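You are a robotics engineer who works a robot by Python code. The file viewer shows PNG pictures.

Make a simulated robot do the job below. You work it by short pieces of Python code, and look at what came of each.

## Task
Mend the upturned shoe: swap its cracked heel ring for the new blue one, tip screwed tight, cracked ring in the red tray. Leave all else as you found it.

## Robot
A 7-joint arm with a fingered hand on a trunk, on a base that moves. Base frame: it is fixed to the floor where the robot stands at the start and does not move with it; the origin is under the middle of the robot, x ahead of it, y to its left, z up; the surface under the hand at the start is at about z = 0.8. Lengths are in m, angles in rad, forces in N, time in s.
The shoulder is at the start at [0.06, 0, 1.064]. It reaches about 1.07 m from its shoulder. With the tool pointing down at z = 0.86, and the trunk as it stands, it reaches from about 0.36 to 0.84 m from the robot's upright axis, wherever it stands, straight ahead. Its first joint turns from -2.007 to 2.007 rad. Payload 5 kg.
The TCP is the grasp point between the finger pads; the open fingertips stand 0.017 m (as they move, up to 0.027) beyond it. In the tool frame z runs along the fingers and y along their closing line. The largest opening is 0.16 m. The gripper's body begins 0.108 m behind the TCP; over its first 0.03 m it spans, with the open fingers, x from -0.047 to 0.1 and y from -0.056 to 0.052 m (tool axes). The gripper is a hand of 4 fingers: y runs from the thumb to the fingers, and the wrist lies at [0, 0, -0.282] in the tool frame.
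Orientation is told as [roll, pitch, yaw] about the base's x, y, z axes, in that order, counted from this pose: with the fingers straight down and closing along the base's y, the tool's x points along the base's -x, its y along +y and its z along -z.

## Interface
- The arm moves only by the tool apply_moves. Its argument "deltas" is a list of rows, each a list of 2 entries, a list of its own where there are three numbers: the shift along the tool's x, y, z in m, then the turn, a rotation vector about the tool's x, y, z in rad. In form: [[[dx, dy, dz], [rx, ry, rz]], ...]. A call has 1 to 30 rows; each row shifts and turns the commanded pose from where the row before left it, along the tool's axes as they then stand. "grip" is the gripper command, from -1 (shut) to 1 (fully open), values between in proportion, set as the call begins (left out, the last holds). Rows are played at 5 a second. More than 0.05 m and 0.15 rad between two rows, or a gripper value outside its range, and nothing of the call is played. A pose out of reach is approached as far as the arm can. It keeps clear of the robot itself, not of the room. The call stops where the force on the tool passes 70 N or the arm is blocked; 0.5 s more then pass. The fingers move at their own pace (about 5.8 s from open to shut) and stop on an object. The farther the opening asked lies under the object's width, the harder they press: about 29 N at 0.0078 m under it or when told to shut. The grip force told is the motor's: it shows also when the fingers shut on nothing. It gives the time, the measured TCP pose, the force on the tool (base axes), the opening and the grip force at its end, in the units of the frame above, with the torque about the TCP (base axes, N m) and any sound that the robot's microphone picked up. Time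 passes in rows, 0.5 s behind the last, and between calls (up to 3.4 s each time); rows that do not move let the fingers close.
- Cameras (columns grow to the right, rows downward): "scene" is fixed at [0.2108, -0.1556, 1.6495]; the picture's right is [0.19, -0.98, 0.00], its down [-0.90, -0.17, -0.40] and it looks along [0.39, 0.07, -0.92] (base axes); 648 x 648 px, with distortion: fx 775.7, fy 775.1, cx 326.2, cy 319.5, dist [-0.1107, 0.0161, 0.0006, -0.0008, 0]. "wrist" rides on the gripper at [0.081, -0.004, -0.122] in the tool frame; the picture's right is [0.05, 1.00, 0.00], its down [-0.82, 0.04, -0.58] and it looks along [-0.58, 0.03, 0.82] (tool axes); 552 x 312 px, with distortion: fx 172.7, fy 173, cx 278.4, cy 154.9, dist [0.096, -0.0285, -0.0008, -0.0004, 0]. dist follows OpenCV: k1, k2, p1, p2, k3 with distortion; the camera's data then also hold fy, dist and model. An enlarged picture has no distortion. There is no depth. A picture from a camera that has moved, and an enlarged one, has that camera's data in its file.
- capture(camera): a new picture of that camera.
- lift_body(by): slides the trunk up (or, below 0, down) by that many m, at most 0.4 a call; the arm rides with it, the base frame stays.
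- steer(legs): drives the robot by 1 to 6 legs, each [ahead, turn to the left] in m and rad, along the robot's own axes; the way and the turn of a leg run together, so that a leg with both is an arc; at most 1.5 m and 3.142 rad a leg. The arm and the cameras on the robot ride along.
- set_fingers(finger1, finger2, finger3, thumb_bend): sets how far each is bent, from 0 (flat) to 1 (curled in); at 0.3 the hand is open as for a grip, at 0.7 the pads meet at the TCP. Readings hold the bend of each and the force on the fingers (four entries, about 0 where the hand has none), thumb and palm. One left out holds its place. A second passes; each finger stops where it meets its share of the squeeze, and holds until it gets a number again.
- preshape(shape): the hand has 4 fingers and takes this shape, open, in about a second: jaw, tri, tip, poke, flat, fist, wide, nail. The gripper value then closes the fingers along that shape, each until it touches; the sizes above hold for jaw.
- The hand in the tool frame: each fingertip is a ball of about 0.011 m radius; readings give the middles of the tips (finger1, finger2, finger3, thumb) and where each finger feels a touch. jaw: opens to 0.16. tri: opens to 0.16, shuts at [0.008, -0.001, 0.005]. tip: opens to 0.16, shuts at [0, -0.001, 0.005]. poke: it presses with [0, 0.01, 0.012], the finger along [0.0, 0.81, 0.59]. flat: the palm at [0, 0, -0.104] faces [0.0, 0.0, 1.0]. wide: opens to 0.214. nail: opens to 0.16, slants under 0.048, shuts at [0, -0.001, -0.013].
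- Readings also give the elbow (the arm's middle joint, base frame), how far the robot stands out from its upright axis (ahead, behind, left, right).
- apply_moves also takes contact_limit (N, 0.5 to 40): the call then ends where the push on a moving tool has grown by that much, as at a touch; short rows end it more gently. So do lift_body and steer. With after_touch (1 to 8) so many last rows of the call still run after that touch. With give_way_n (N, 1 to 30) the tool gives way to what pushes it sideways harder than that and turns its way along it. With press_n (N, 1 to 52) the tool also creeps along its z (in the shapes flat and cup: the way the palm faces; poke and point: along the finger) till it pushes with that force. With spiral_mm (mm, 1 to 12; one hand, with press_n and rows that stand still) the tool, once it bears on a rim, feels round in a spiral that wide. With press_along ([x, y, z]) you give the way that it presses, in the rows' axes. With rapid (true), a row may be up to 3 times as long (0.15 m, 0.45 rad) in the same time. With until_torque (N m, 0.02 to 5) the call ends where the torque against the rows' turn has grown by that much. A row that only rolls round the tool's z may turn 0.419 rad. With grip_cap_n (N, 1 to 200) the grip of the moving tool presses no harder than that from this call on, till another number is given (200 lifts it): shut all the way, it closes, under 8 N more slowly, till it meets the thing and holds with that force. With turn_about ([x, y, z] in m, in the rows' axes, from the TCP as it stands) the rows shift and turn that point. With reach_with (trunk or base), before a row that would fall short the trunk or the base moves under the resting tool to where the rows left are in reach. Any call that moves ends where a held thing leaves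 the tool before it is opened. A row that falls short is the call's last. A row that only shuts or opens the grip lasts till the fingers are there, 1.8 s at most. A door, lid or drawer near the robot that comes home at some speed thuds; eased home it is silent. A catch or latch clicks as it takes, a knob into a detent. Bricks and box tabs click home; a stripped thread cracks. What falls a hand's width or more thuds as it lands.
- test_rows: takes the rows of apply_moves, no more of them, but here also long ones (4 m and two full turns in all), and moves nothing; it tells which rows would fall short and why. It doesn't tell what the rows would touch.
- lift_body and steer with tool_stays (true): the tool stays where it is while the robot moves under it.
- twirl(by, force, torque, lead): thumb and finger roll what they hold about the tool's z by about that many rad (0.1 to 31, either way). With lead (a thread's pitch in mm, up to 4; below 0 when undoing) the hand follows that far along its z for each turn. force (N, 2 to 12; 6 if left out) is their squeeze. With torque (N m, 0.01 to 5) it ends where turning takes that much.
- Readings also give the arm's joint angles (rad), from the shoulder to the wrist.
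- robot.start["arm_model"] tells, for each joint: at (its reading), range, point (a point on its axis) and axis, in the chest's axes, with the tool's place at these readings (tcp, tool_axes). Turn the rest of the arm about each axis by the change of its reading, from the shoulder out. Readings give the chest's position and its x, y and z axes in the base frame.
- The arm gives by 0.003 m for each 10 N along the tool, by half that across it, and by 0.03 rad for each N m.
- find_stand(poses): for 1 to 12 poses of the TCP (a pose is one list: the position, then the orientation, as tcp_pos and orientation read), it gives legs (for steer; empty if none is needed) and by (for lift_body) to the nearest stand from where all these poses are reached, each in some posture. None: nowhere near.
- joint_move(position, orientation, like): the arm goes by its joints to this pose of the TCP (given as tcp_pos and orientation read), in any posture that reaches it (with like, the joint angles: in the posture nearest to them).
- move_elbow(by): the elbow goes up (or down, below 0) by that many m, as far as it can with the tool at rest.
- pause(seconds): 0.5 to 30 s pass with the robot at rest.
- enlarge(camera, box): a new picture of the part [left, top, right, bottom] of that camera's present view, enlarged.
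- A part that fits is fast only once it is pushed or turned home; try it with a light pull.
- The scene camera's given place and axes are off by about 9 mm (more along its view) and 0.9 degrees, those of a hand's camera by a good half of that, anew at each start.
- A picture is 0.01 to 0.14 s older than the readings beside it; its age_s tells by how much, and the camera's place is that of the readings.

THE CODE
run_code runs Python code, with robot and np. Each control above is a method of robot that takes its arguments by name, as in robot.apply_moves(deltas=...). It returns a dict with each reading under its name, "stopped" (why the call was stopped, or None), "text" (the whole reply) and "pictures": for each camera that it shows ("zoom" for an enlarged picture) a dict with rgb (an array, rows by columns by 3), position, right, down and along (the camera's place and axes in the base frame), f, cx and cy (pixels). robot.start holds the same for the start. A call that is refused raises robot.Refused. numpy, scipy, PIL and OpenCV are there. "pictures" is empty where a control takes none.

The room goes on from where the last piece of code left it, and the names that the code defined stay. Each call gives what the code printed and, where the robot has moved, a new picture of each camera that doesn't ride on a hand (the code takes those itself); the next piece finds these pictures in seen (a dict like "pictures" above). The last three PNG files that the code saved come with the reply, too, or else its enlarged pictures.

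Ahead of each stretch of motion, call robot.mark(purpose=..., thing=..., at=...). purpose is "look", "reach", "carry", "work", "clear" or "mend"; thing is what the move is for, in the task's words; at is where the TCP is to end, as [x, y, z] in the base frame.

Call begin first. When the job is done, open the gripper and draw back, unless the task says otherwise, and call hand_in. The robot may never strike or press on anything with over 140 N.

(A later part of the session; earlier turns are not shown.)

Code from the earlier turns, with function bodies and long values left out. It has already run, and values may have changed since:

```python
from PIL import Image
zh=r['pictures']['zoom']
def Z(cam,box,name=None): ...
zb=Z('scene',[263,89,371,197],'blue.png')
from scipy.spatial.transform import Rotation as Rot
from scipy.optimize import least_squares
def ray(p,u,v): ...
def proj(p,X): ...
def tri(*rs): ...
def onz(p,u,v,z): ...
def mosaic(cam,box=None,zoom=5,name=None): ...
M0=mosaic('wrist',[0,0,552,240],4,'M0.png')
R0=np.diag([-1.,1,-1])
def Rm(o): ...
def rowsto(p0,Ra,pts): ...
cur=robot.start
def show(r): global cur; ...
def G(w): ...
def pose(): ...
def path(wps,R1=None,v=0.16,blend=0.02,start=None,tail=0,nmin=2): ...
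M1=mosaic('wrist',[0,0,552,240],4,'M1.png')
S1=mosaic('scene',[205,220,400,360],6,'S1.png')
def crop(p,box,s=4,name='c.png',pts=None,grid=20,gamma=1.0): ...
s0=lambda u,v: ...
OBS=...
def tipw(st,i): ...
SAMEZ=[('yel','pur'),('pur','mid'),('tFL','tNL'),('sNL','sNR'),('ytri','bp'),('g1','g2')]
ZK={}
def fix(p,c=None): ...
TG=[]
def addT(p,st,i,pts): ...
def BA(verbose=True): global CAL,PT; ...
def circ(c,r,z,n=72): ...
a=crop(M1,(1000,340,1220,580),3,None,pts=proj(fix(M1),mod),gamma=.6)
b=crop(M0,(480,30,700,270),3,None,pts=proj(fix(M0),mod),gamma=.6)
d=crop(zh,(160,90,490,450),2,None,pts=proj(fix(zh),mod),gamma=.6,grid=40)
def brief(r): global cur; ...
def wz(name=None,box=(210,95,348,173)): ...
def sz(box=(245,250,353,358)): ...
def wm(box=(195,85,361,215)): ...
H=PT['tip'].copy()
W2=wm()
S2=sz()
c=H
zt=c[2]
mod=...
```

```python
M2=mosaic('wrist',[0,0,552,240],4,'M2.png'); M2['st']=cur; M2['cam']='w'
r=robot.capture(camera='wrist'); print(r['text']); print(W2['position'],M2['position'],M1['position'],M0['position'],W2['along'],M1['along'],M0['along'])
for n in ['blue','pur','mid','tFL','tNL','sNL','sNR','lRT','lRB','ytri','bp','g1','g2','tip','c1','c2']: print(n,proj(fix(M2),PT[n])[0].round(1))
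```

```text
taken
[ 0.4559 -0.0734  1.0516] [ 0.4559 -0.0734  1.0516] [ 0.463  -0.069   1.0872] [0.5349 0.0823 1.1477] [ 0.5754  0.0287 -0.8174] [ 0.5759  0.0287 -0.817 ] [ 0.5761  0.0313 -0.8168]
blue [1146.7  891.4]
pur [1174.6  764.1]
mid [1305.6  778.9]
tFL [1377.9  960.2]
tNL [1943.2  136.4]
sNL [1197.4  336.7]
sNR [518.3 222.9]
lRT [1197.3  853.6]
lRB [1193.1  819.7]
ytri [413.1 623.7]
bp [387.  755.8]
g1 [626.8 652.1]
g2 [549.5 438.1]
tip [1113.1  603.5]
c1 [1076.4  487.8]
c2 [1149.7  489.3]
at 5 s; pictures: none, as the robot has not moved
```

View /workdir/runs/start0/M2.png

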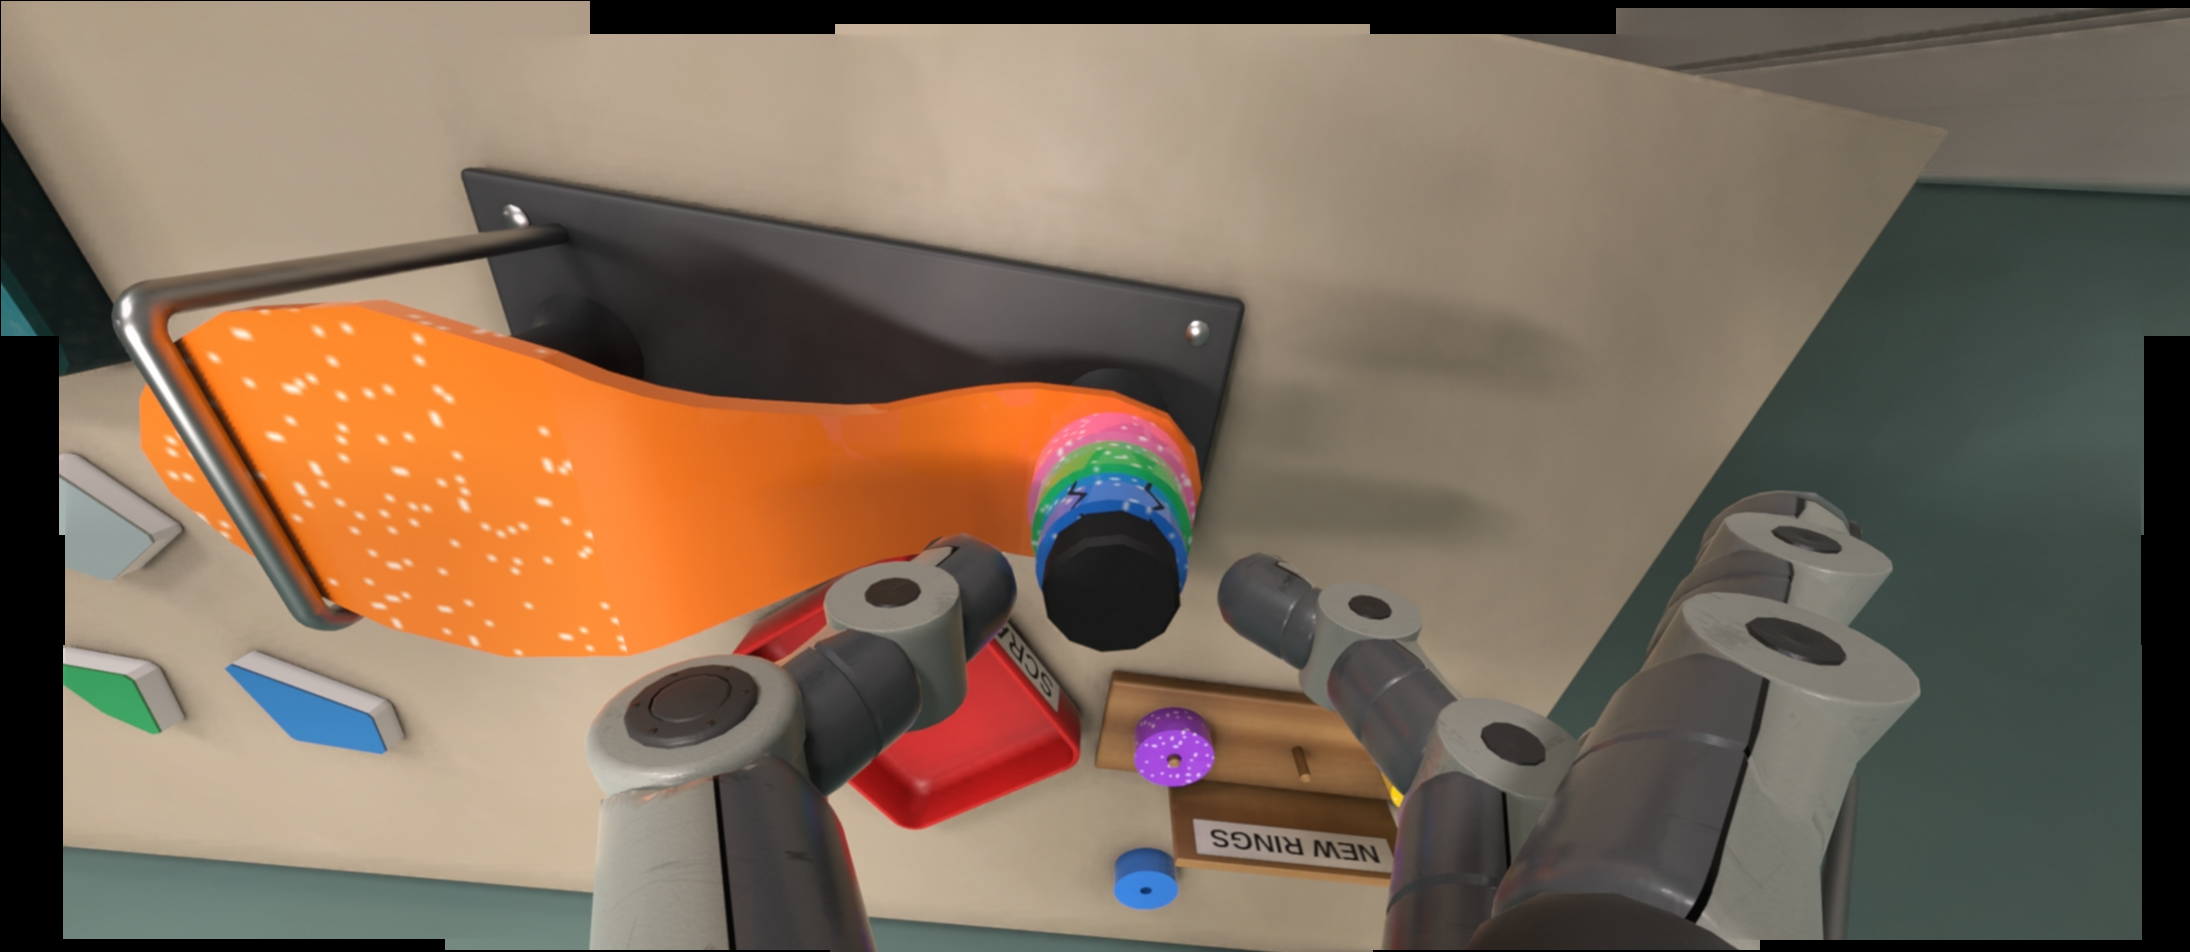

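```python
for n,uv in {'blue':(1146,890.5),'pur':(1174,762.5),'mid':(1305,777),'tNL':(1948,130),'sNL':(1197,332),'sNR':(515,215.5),'lRT':(1196,852),'lRB':(1192,818),'bp':(384,753),'g1':(622,648),'g2':(544,431),'c1':(1075,482.5),'c2':(1148,484)}.items(): OBS[n].append((M2,*uv))
OBS['tip'].append((W2,491.5,380.5))
OBS['a2']=[(S2,565,361),(M2,892,593)]
CAMT=np.array([0.0805,-0.0046,-0.1226])
OFF={}
def tcp0(p): # mean of both readings
    st=p['st']; return 0.5*(np.array(st['tcp_pos'])+p['position']-Rm(st['orientation'])@CAMT)
def fix(p,c=None,off=None):
    c=CAL if c is None else c; off=OFF if off is None else off
    c=c[:6] if p['cam']=='s' else c[6:12]
    A=np.stack([p['right'],p['down'],p['along']],1); B=A@Rot.from_rotvec(c[3:]).as_matrix()
    pos=p['position']; q=dict(p)
    if p['cam']=='w':
        q['tcp']=tcp0(p)+off.get(p['st']['time_s'],0); pos=q['tcp']+Rm(p['st']['orientation'])@CAMT
    q.update(position=pos+A@c[:3],right=B[:,0],down=B[:,1],along=B[:,2]); return q
TG=[]
def addT(p,M,t,j,pts):
    for u,v in pts: TG.append((p,u,v,M,np.array(t),j))
addT(M1,M1,[0,-.0482,.004],1,[(912,529),(945,543),(962,562),(969.5,588),(963,612)])
addT(M1,M1,[0,.0436,.006],0,[(1291,554),(1268,564),(1254,580),(1249,598),(1254,620),(1266,633)])
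addT(M0,M0,[0,-.0932,.004],1,[(708,522),(735,525),(760,539),(776,558),(781,580)])
addT(M0,M0,[0,.0906,.006],0,[(1490,564.5),(1468,569),(1450,584),(1442.5,610)])
addT(M0,M0,[.03,.0906,.006],0,[(1487,490),(1545,443)])
addT(M0,M0,[-.03,.0906,.006],0,[(1408,702),(1448,663)])
addT(S1,M1,[0,.0436,.006],0,[(340,310),(322,355),(275,374),(330,277)])
addT(S1,M1,[0,-.0482,.004],1,[(745,405),(760,447),(815,483)])
addT(W2,M2,[0,.0342,.006],0,[(716,315),(680,328),(660,350),(651,380),(660,415),(683,439)])
addT(W2,M2,[0,-.0368,.004],1,[(271,287),(320,311),(342,340),(349,368),(338,408)])
addT(S2,M2,[0,-.0368,.004],1,[(448,325),(470,385),(530,413)])
VIEWS=[M0,M1,M2]
def BA(verbose=True):
    global CAL,PT,OFF
    names=list(OBS); nv=len(VIEWS); b=14+3*nv
    x0=np.r_[CAL,.011,.013,np.zeros(3*nv),np.concatenate([tri(*[ray(fix(o[0]),*o[1:]) for o in OBS[n]])[0] for n in names])]
    def res(x,det=False):
        off={V['st']['time_s']:x[14+3*i:17+3*i] for i,V in enumerate(VIEWS)}
        P=dict(zip(names,x[b:].reshape(-1,3))); r=[x[:3]/[.006,.006,.02],x[3:6]/.011,x[6:9]/[.004,.004,.012],x[9:12]/.007,(x[12:14]-[.011,.013])/.0004,x[14:b]/.0005]; C={}; D={}
        def fx(p):
            if id(p) not in C: C[id(p)]=fix(p,x,off)
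            return C[id(p)]
        for n in names:
            D[n]=[(proj(fx(p),P[n])[0]-(u,v))/p['f']/(0.0004 if p['cam']=='s' else 0.0012) for p,u,v in OBS[n]]; r+=D[n]
        t=[]
        for p,u,v,M,T,j in TG:
            X=fx(M)['tcp']+Rm(M['st']['orientation'])@T
            o,d=ray(fx(p),u,v); t.append((np.linalg.norm(np.cross(X-o,d))-x[12+j])/0.0008)
        D['kn']=t; r.append(t)
        r.append([(P[a][2]-P[b_][2])/0.0005 for a,b_ in SAMEZ]+[(P[a][2]-z)/0.0005 for a,z in ZK.items()])
        return (P,D,off) if det else np.concatenate(r)
    s=least_squares(res,x0,loss='soft_l1',x_scale=0.01); CAL=s.x[:12]; PT,D,off=res(s.x,True); OFF.update(off)
    sd=np.sqrt(np.diag(np.linalg.inv(s.jac.T@s.jac)))
    print('cal',s.x[:14],'\nsd ',sd[:12],s.cost,OFF)
    if verbose:
        for i,n in enumerate(names): print(n,PT[n],sd[b+3*i:b+3+3*i],np.round(np.concatenate(D[n]),1))
        print(np.round(D['kn'],1))
BA()
for V in VIEWS: print(fix(V)['tcp'],V['st']['tcp_pos'])
```

```text
cal [-0.0047 -0.0016  0.022   0.0009  0.0137 -0.0063 -0.0007  0.     -0.0128
  0.013  -0.0032 -0.0002  0.0108  0.0131] 
sd  [0.0027 0.0024 0.0025 0.0031 0.0034 0.0027 0.0007 0.0006 0.001  0.0029
 0.0032 0.0024] 32.73271530647984 {0.0: array([-0.0002,  0.0001,  0.0001]), 3.2: array([-0.0001, -0.0002,  0.0001]), 5.2: array([ 0.0003,  0.0001, -0.0002])}
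blue [ 0.8128 -0.0364  0.8153] [0.0016 0.001  0.0017] [ 0.2 -0.3 -0.5  0.   0.6 -0.1  0.1 -0.3]
yel [0.7048 0.0968 0.8277] [0.0012 0.001  0.0015] [-0.7  0.3 -0.8  0.6]
pur [ 0.692  -0.0329  0.8278] [0.0011 0.0007 0.0014] [ 0.2 -0.3  0.   0.3  0.2 -0.5 -0.  -0.3]
mid [0.6989 0.0321 0.8277] [0.0011 0.0008 0.0014] [ 0.4  0.1 -0.4  0.5  0.6 -0.2  0.3 -0. ]
tFL [0.91   0.1345 0.7982] [0.0025 0.0015 0.0017] [-0.8 -0.2 -2.3  0.1 -0.  -0.4]
tNL [0.433  0.1844 0.7983] [0.001  0.0012 0.0016] [ 0.2  0.4  1.   0.4 -0.5 -0.1]
sNL [ 0.501 -0.043  0.811] [0.0008 0.0007 0.0015] [ 0.1  0.4  0.3 -0.8  0.2  1.7 -0.3  0.1]
sNR [ 0.4771 -0.2619  0.8111] [0.001  0.0012 0.0015] [-0.6  2.9  0.1  0.4 -0.4  0.5]
lRT [ 0.7232 -0.021   0.8548] [0.0012 0.0008 0.0015] [ 0.2 -0.9 -0.2 -0.5 -0.3 -0.2  0.7 -0.1]
lRB [ 0.7229 -0.0211  0.8351] [0.0012 0.0008 0.0015] [ 0.1 -0.2  0.1 -0.3 -0.5  0.2  0.5 -0.1]
ytri [ 0.6384 -0.3765  0.8113] [0.0014 0.0015 0.0019] [-0.4  0.5  0.2  0.2 -0.7  0.5]
bp [ 0.7237 -0.433   0.8114] [0.0018 0.0018 0.0019] [ 0.5  0.3  0.1 -1.3  0.4  0.4  0.2  0.7]
g1 [ 0.5576 -0.1902  0.9257] [0.0009 0.0008 0.0013] [ 1.2 -0.5  0.3 -2.1  0.   1.1  0.2 -0.3]
g2 [ 0.5027 -0.1869  0.9255] [0.0008 0.0008 0.0013] [-0.4  0.1 -0.   0.4 -0.2 -0.2]
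tip [ 0.5358 -0.0704  0.9272] [0.0007 0.0005 0.0012] [-0.3  1.   0.4 -0.3 -0.9 -0.3  0.2  1.9]
c1 [ 0.5208 -0.0805  0.8972] [0.0011 0.0006 0.0024] [ 0.1 -0.3  0.2 -0.1 -0.1 -0.1]
c2 [ 0.5203 -0.0617  0.8971] [0.0007 0.0005 0.0012] [ 0.1 -0.2  0.  -0.7 -0.3  0.6  0.4 -0. ]
a0 [0.602  0.0019 1.0439] [0.0008 0.0006 0.001 ] [ 0.1 -0.5  0.  -0.3]
b0 [0.5988 0.0196 1.082 ] [0.0008 0.0006 0.001 ] [0.  2.8 0.1 0.5]
d0 [0.5738 0.1733 1.0439] [0.0011 0.0016 0.0021] [0.3 1.3 0.2 0.5]
e0 [0.5732 0.1593 1.0828] [0.0011 0.0015 0.0017] [ 0.  -0.1 -0.  -0. ]
a1 [ 0.5292 -0.1182  0.9843] [0.0008 0.0006 0.0013] [-0.1 -0.9 -0.1 -0.4]
b1 [ 0.5258 -0.1339  1.0225] [0.0008 0.0007 0.0011] [-0.1 -0.3 -0.1 -0.1]
d1 [ 0.5316 -0.0063  0.9791] [0.0011 0.0008 0.0018] [ 0.5 -0.8  0.2 -0.4]
a2 [ 0.5236 -0.1138  0.9478] [0.0009 0.0006 0.0014] [-0.2 -1.  -0.2 -0.4]
[ 0.6 -0.1 -0.1  0.2 -0.   0.3  0.5  1.   1.2  1.1  0.5 -0.2  0.1  0.4
  1.   1.1 -0.4 -0.2 -0.4 -0.6 -0.8 -0.3 -0.9 -0.7  1.1  1.2  0.2  0.4
  0.  -0.1  0.2  0.2 -0.4 -0.7 -0.9 -1.  -0.8  0.1 -0.5 -0.3 -0.3 -0.8
  0.2 -0.5 -0. ]
[0.6151 0.087  1.025 ] [0.6151, 0.0873, 1.0247]
[ 0.5426 -0.0648  0.9648] [0.5419, -0.0645, 0.9647]
[ 0.5371 -0.0689  0.9287] [0.5372, -0.0689, 0.9289]
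at 5 s; pictures: none, as the robot has not moved
```

```python
H=PT['tip'].copy()
def rel(d,n=1,tail=0):
    R=Rm(cur['orientation']); return [[list(map(float,R.T@np.array(d)/n)),[0,0,0]]]*n+[[[0,0,0],[0,0,0]]]*tail
brief(robot.apply_moves(deltas=rel((-0.0015,-0.0007,0.0),1,1),grip=-1,grip_cap_n=8))
W3=wm()
crop(W3,(200,100,800,600),2,'c.png',gamma=.6,grid=40);
```

```text
time_s: 6.1 | tcp_pos: [0.5358, -0.0689, 0.9286] | orientation: [-0.002, 0.0, 0.0] | contact_force: [0.3, 0.5, -0.4] | moment: [-0.02, 0.0, -0.02] | gripper_width: 0.032 | grasp_force: 0.0 | bend: [0.01, 0.63, 0.02, 0.61] | finger forces: [0.0, 0.4, 0.1, 0.0, 0.6, 0.0] | fingertips: [[0.0303, 0.1249, -0.0151], [0.0001, 0.025, 0.0066], [-0.0293, 0.1241, -0.015], [-0.0005, -0.0299, 0.0044]] | touch: [-, -, -, [0.0003, -0.0189, 0.0041]] | joint angles: [0.241, 0.288, 0.112, 1.955, -0.323, 1.052, -1.963] | joints allow a turn about the tool's z of: [6.283, -1.571]
at 6 s; pictures: scene, c.png
```

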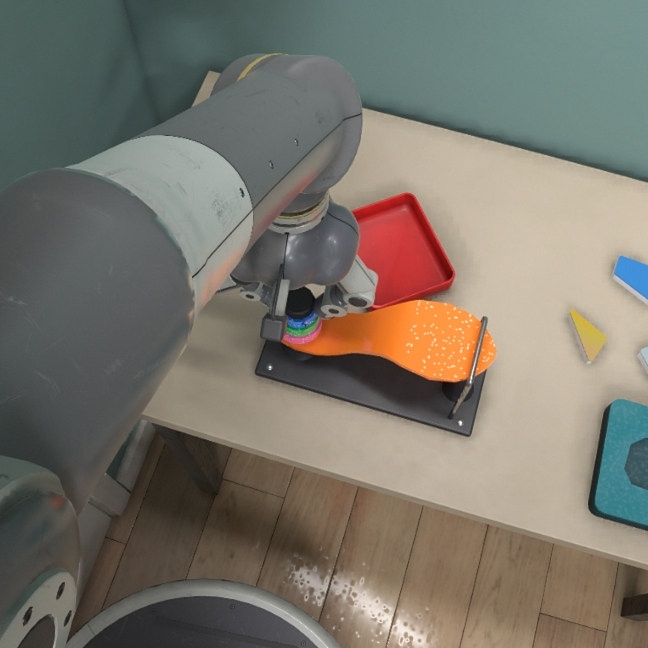

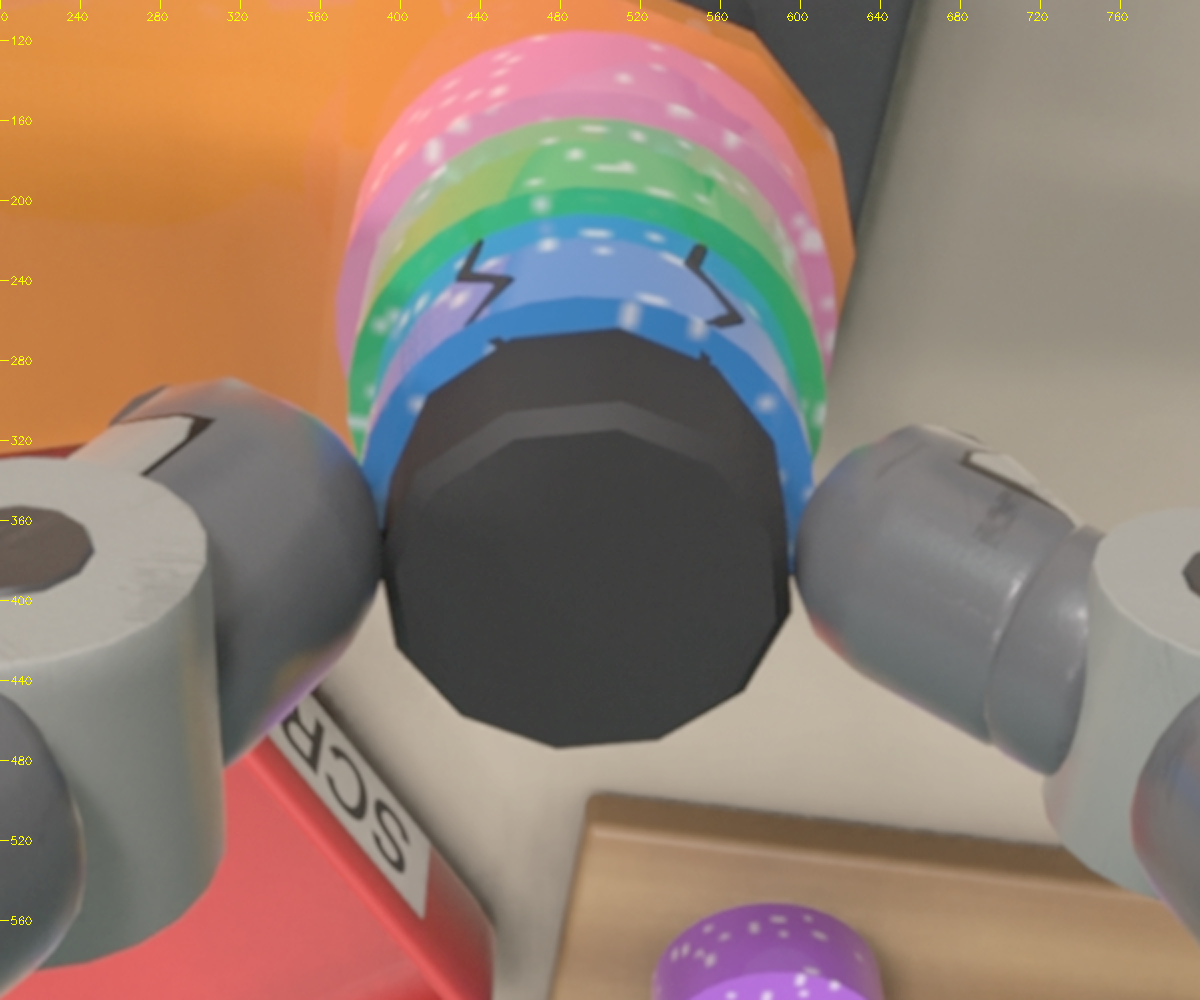

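```python
robot.mark(purpose='work',thing='heel tip',at=[0.5356,-0.0694,0.934])
brief(robot.twirl(by=-3.14,force=8,lead=-2))
W4=wm()
def tipmod(c,zt): return np.vstack([circ(c,.0145,zt),circ(c,.016,zt-.0015),circ(c,.016,zt-.012)])
crop(W4,(200,100,800,600),2,'c.png',gamma=.6,grid=40)
S4=sz(); crop(S4,(160,160,520,520),2,'d.png',pts=proj(fix(S4),tipmod(H,H[2])),gamma=.6,grid=40);
```

```text
time_s: 21.3 | tcp_pos: [0.5365, -0.0709, 0.9279] | orientation: [0.005, 0.004, 1.045] | contact_force: [-0.1, -0.6, -0.7] | mean force: [-0.19, -0.13, -0.32] | moment: [0.01, -0.01, 0.01] | gripper_width: 0.0386 | grasp_force: 0.0 | bend: [0.04, 0.61, 0.04, 0.6] | finger forces: [0.1, 0.0, 0.0, 0.0, 0.0, 0.0] | fingertips: [[0.0303, 0.1215, -0.0133], [-0.0004, 0.0286, 0.0066], [-0.0305, 0.1221, -0.012], [-0.0005, -0.032, 0.0047]] | joint angles: [0.401, 0.305, 0.295, 1.946, -0.401, 1.066, -2.953] | fingers rolled: -3.142 | strokes: 2
at 21 s; pictures: scene, c.png, d.png
```

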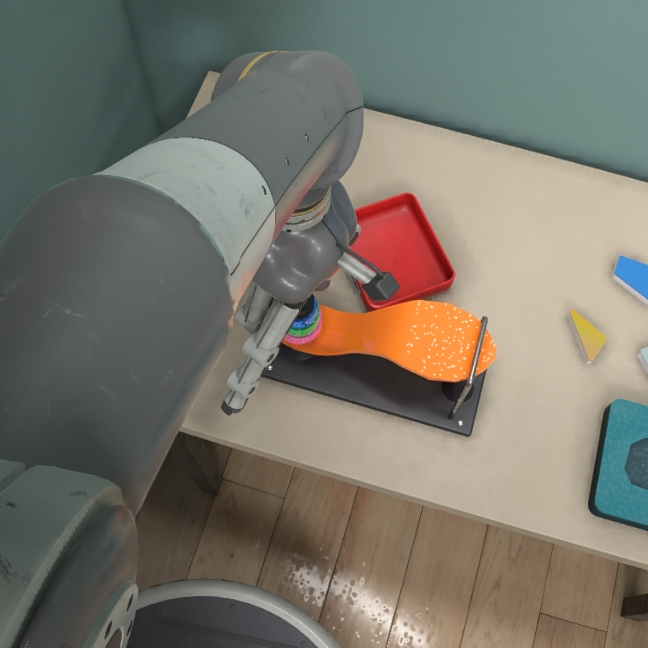

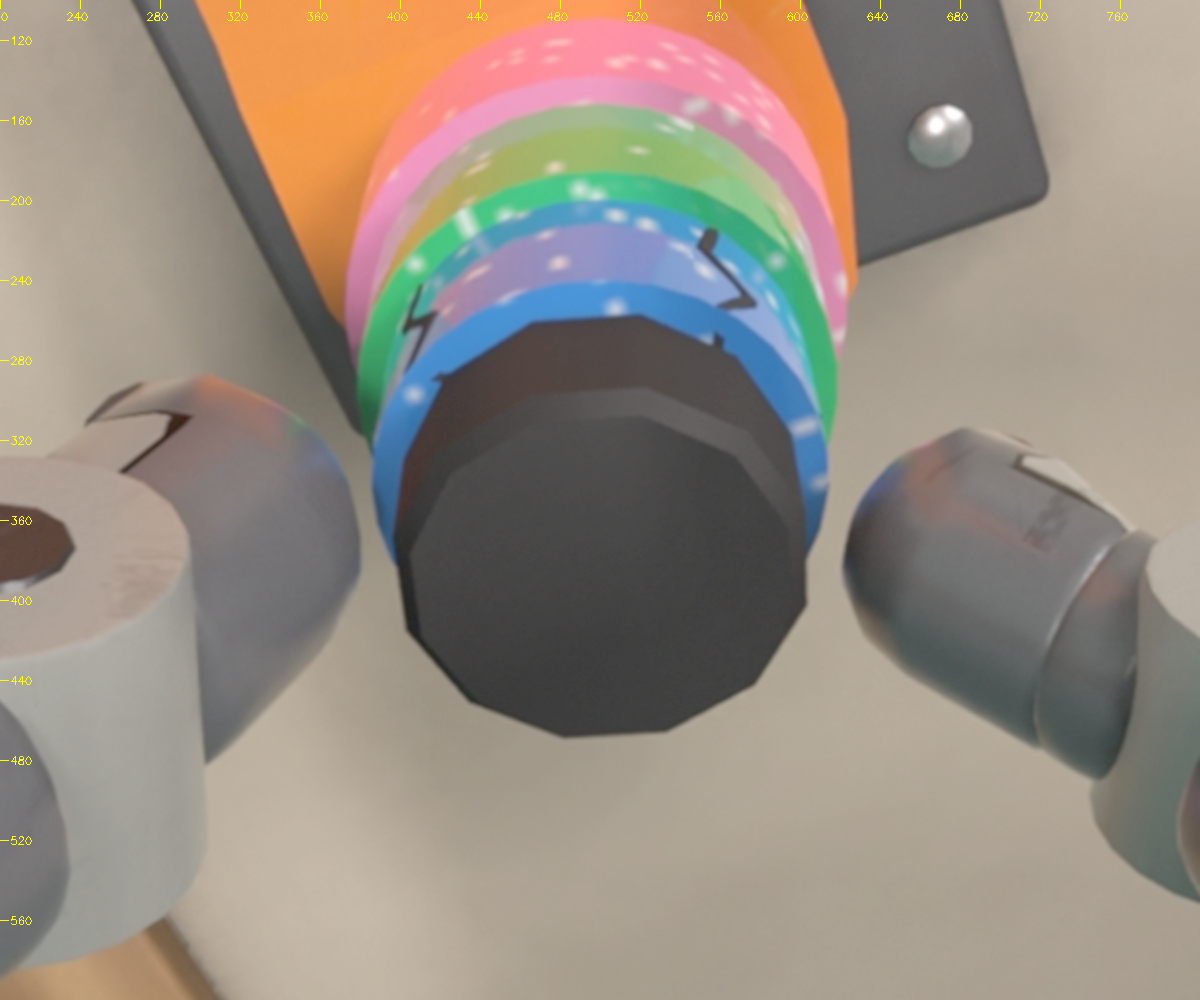

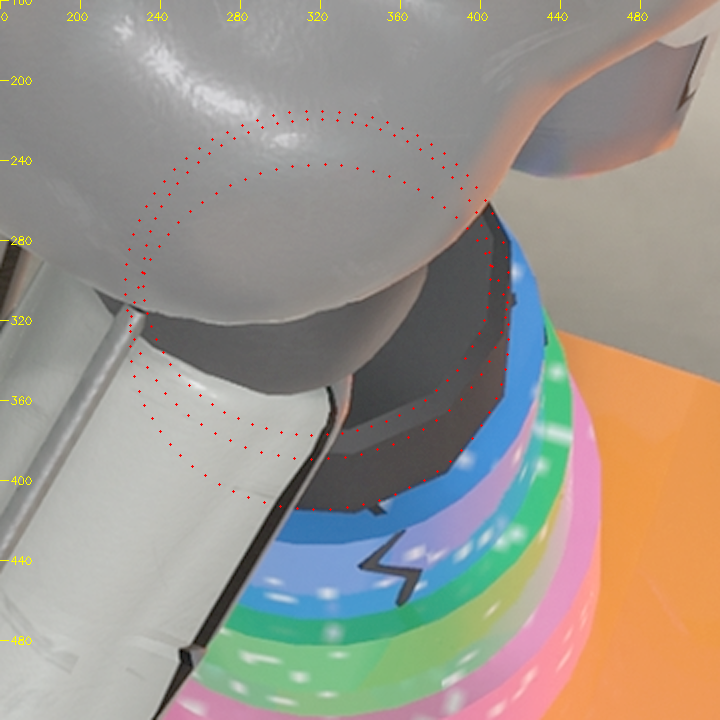

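```python
print(cur['text'])
print(fix(W3)['tcp'],fix(W4)['tcp'])
a=crop(S2,(290,250,450,450),5,None,gamma=.5); b=crop(S4,(290,250,450,450),5,None,gamma=.5)
Image.fromarray(np.hstack([a,b])).save('c.png')
```

```text
time_s: 21.3
tcp_pos: [0.5365, -0.0709, 0.9279]
orientation: [0.005, 0.004, 1.045]
contact_force: [-0.1, -0.6, -0.7]
mean force: [-0.19, -0.13, -0.32]
moment: [0.01, -0.01, 0.01]
gripper_width: 0.0386
grasp_force: 0.0
shape: tip
bend: [0.04, 0.61, 0.04, 0.6]
finger forces: [0.1, 0.0, 0.0, 0.0, 0.0, 0.0]
fingertips: [[0.0303, 0.1215, -0.0133], [-0.0004, 0.0286, 0.0066], [-0.0305, 0.1221, -0.012], [-0.0005, -0.032, 0.0047]]
joint angles: [0.401, 0.305, 0.295, 1.946, -0.401, 1.066, -2.953]
elbow: [0.2055, -0.049, 1.4203]
trunk travel left (down, up): [-0.673, 0.317]
robot x, y, heading: [-0.0002, 0.002, 0.0]
stands out: [0.617, 0.302, 0.345, 0.345]
chest position: [0.0007, 0.0, 1.0639]
chest axes: [[1.0, 0.0, -0.0001], [0.0, 1.0, 0.0], [0.0001, 0.0, 1.0]]
fingers rolled: -3.142
strokes: 2
[ 0.5351 -0.0696  0.9281] [ 0.5356 -0.0711  0.9277]
at 21 s; pictures: c.png
```

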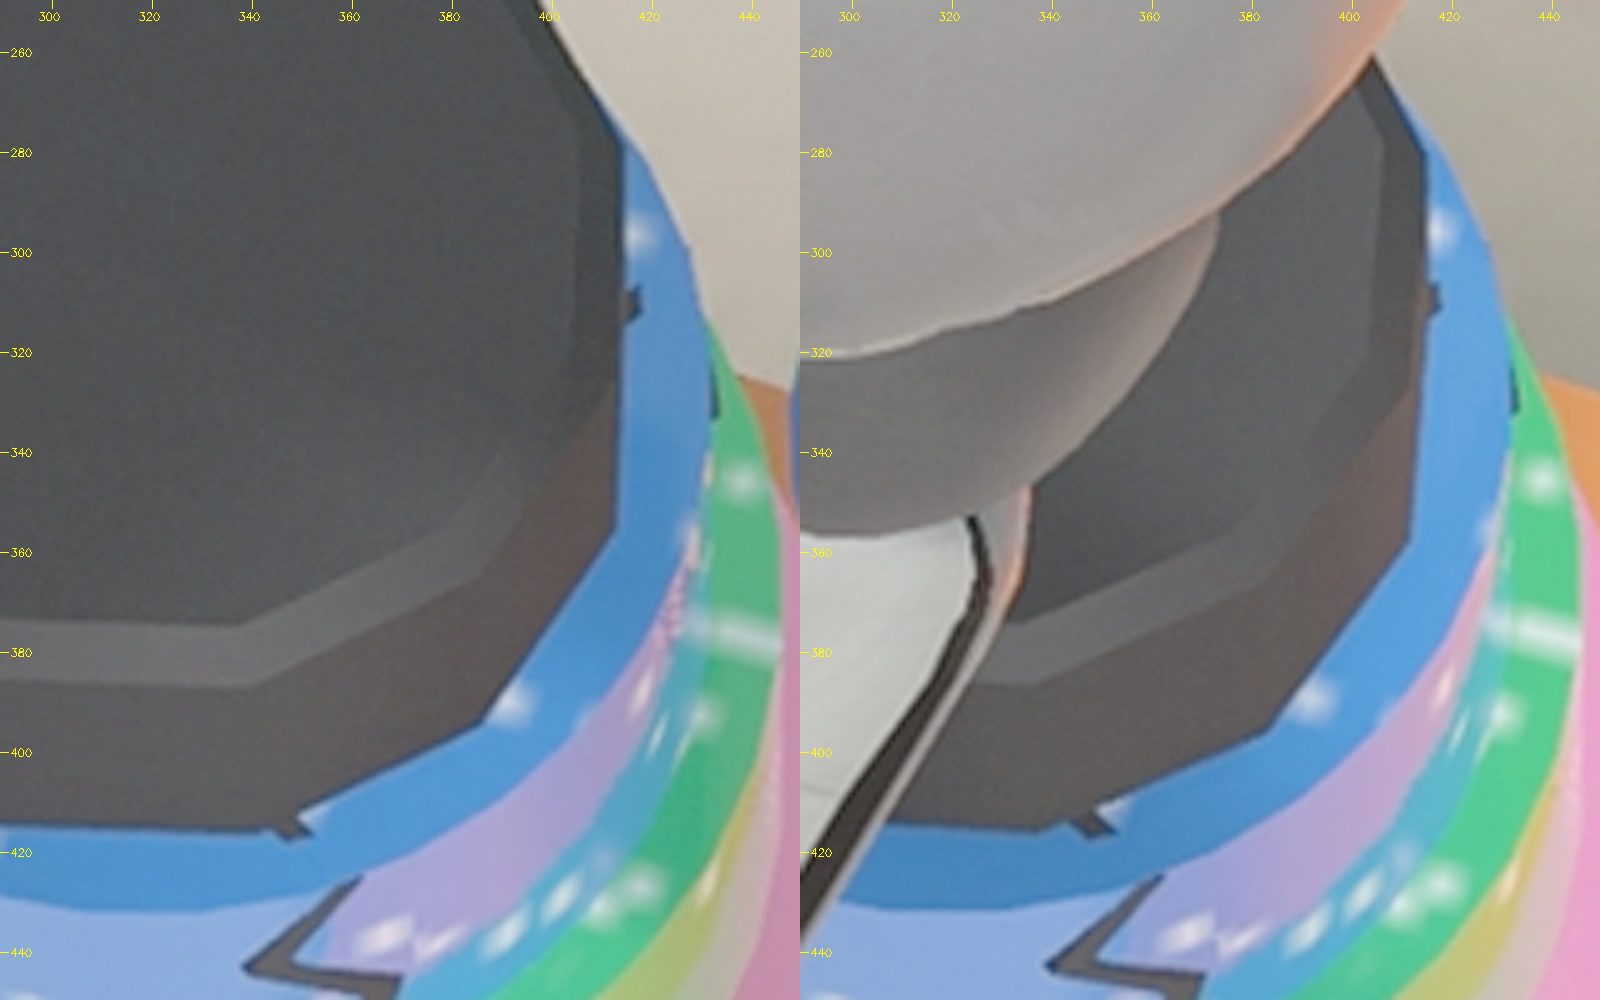

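```python
def fit_tip(p,x0,edges=None,free_z=False,draw=None):
    pass
def ctr(p,verts,z,s=2,o=(200,100)):
    q=fix(p); return np.mean([onz(q,(u+.5)/s-.5+o[0],(v+.5)/s-.5+o[1],z) for u,v in verts],0)
def cfit(p,verts,z,r,s=2,o=(200,100)):
    q=fix(p); P=np.array([onz(q,(u+.5)/s-.5+o[0],(v+.5)/s-.5+o[1],z)[:2] for u,v in verts])
    x=least_squares(lambda x:np.linalg.norm(P-x[:2],axis=1)-x[2],np.r_[P.mean(0),r]).x
    return x, x[:2]-q['tcp'][:2]
print(cfit(W3,[(505,410),(621,401),(790,610),(744,690),(659,739),(557,748),(463,716),(397,648)],H[2]-.0015,.016))
print(cfit(W4,[(529,395),(646,387),(806,603),(755,684),(667,731),(565,737),(471,702),(408,630)],H[2]-.0015,.016))
def roll(a,n,dz=0,dxy=(0,0),ease=True):
    # turn by a about the vertical (base z, CCW from above positive), rising dz
    t=np.arange(0,n+1)/n; e=(0.6*t+0.4*(3*t**2-2*t**3)) if ease else t
    p0=np.zeros(3); Ra=Rm([0,0,cur['orientation'][2]])
    rows=rowsto(p0,Ra,[(np.array([dxy[0],dxy[1],dz])*x,Rot.from_rotvec([0,0,a*x]).as_matrix()@Ra) for x in e[1:]])
    return [[[round(v,7) for v in r[0]],[0,0,r[1][2]]] for r in rows]
brief(robot.apply_moves(deltas=roll(-np.pi,10),grip=G(0.044),grip_cap_n=18))
W5=wm()
crop(W5,(200,100,800,600),2,'c.png',gamma=.6,grid=40);
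```

```text
(array([ 0.5365, -0.0707,  0.0164]), array([ 0.0014, -0.0011]))
(array([ 0.5357, -0.0714,  0.0164]), array([ 0.    , -0.0003]))
time_s: 23.7 | tcp_pos: [0.5365, -0.0712, 0.9279] | orientation: [-0.01, -0.003, -2.093] | contact_force: [0.1, -0.3, -0.5] | moment: [0.03, 0.04, -0.02] | gripper_width: 0.0437 | grasp_force: 0.0 | bend: [0.02, 0.59, 0.02, 0.59] | finger forces: [0.0, 0.0, 0.1, 0.0, 0.0, 0.1] | fingertips: [[0.0299, 0.1243, -0.0147], [-0.0002, 0.0318, 0.0063], [-0.0304, 0.1238, -0.0151], [-0.0001, -0.0357, 0.0037]] | joint angles: [-0.021, 0.302, -0.195, 1.941, -0.215, 1.073, 0.024] | joints allow a turn about the tool's z of: [4.887, -3.665]
at 24 s; pictures: scene, c.png
```

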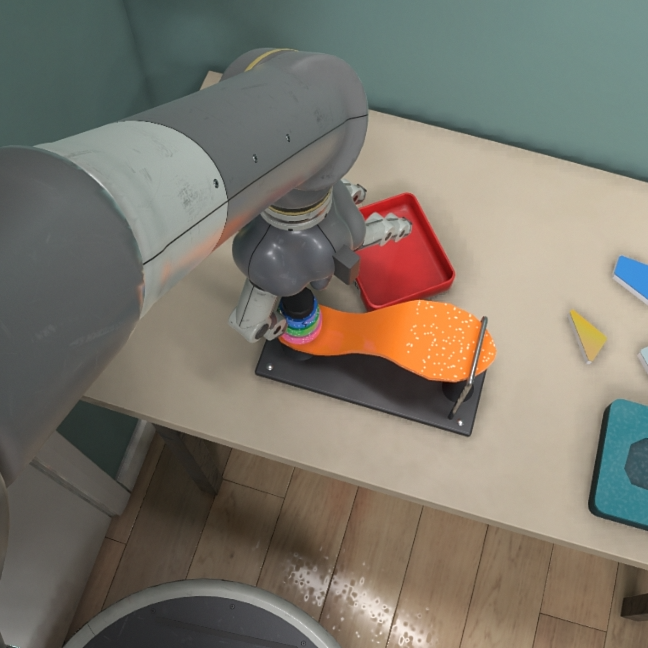

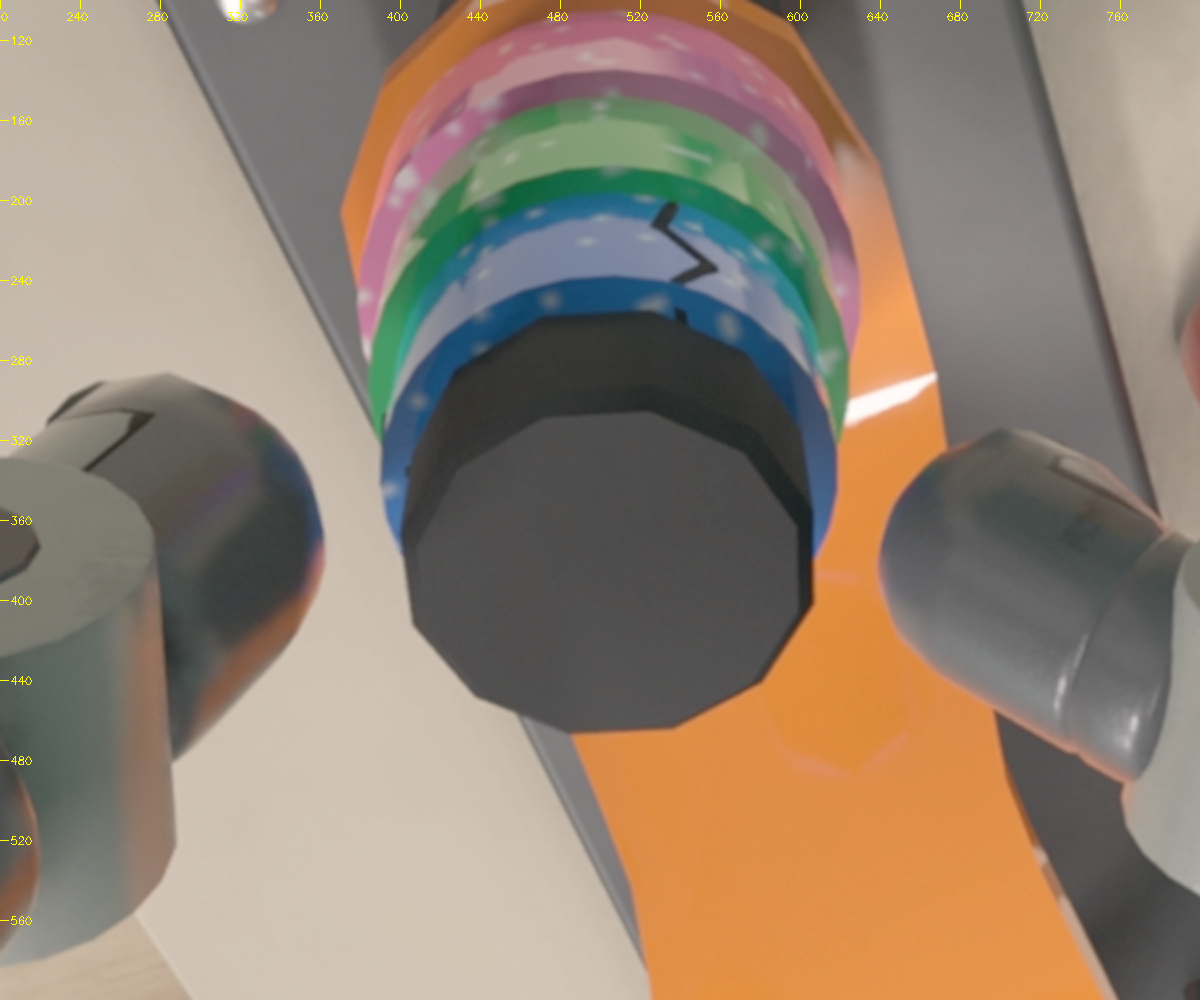

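```python
def mini(r):
    global cur
    cur=r
    known=('time_s','tcp_pos','orientation','contact_force','moment','gripper_width','grasp_force')
    skip=('elbow','trunk','robot x','stands','chest','shape','bend','fingertips','joint','finger forces')
    print(' | '.join(l for l in r['text'].split('\n') if not l.startswith(skip)))
ZR=[[0,0,0],[0,0,0]]
S5=sz()
mini(robot.apply_moves(deltas=[ZR]*4,grip=-1,grip_cap_n=18))
W6=wm()
mini(robot.apply_moves(deltas=roll(0.26,2)))
W7=wm(); S7=sz()
Image.fromarray(np.hstack([crop(W6,(300,180,700,500),2,None,gamma=.6,grid=40),crop(W7,(300,180,700,500),2,None,gamma=.6,grid=40)])).save('c.png')
Image.fromarray(np.hstack([crop(S5,(200,200,460,480),3,None,gamma=.5),crop(S7,(200,200,460,480),3,None,gamma=.5)])).save('d.png')
```

```text
time_s: 25.8 | tcp_pos: [0.5369, -0.072, 0.9285] | orientation: [-0.011, -0.002, -2.089] | contact_force: [-0.1, 0.1, 0.0] | mean force: [0.1, 0.03, 0.08] | moment: [0.0, -0.01, -0.03] | gripper_width: 0.029 | grasp_force: 17.9 | touch: [-, [0.0002, 0.0158, 0.0051], -, [-0.0012, -0.0171, 0.0025]]
time_s: 26.6 | tcp_pos: [0.537, -0.0718, 0.9287] | orientation: [-0.003, -0.001, -1.837] | contact_force: [-0.7, -1.9, 0.0] | moment: [-0.01, 0.0, -0.06] | gripper_width: 0.0284 | grasp_force: 17.9 | touch: [-, [0.0003, 0.0164, 0.0051], -, [-0.0011, -0.0163, 0.0038]]
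at 27 s; pictures: scene, c.png, d.png
```

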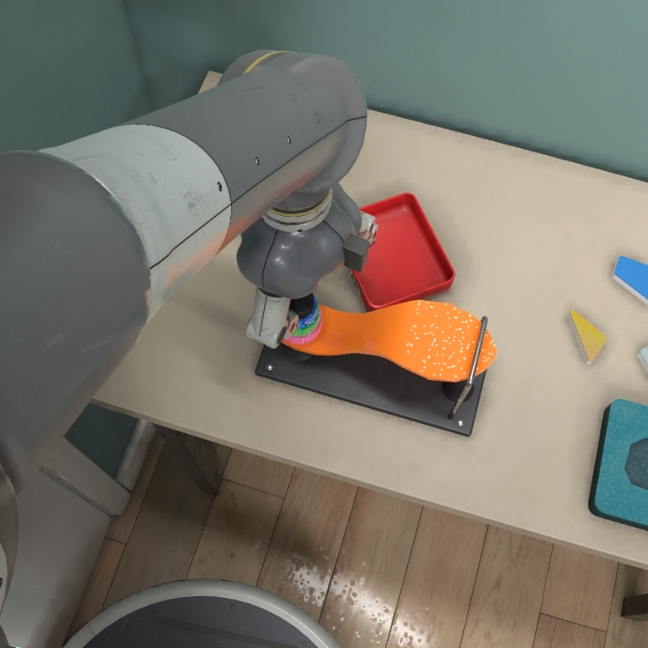

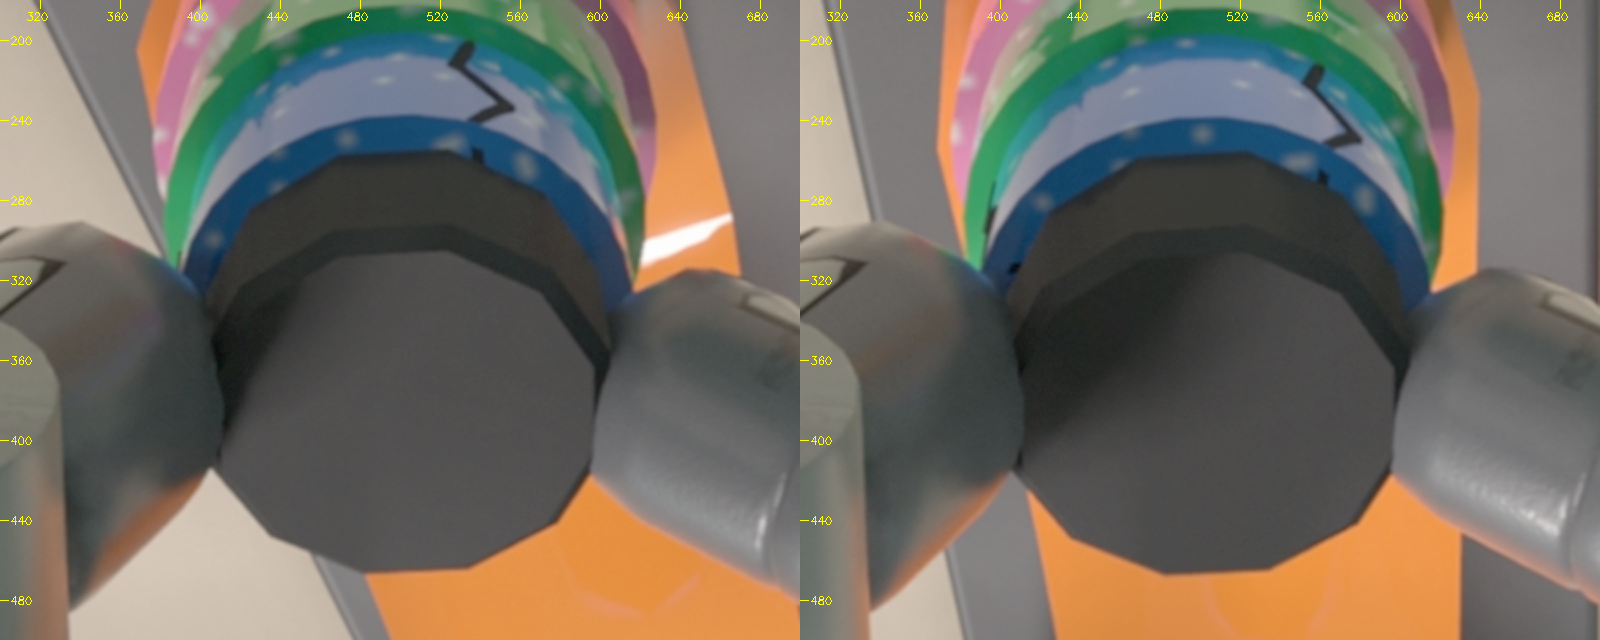

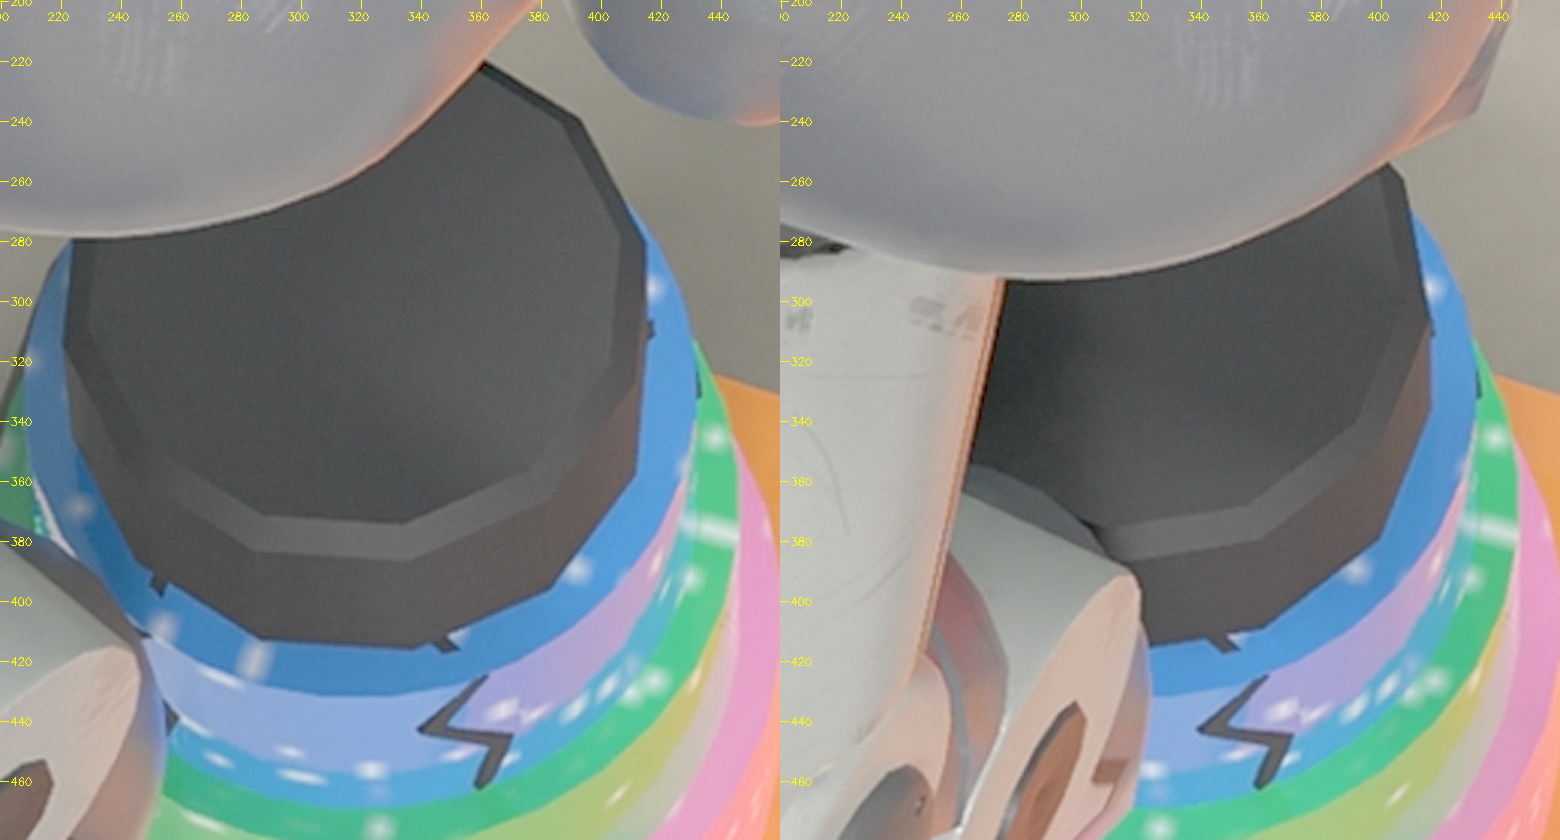

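```python
mini(robot.apply_moves(deltas=roll(np.pi-0.26,10,dz=0.0005),grip_cap_n=10))
W8=wm(); S8=sz()
Image.fromarray(np.hstack([crop(W4,(300,180,700,500),2,None,gamma=.6,grid=40),crop(W8,(300,180,700,500),2,None,gamma=.6,grid=40)])).save('c.png')
Image.fromarray(np.hstack([crop(S4,(290,250,450,450),5,None,gamma=.5),crop(S8,(290,250,450,450),5,None,gamma=.5)])).save('d.png')
```

```text
time_s: 29.0 | tcp_pos: [0.5368, -0.0698, 0.9293] | orientation: [0.002, 0.008, 1.053] | contact_force: [-0.9, -0.6, 0.8] | moment: [0.03, -0.02, -0.02] | gripper_width: 0.0285 | grasp_force: 10.0 | touch: [-, [-0.0005, 0.0159, 0.005], -, [0.0006, -0.0157, 0.0047]]
at 29 s; pictures: scene, c.png, d.png
```

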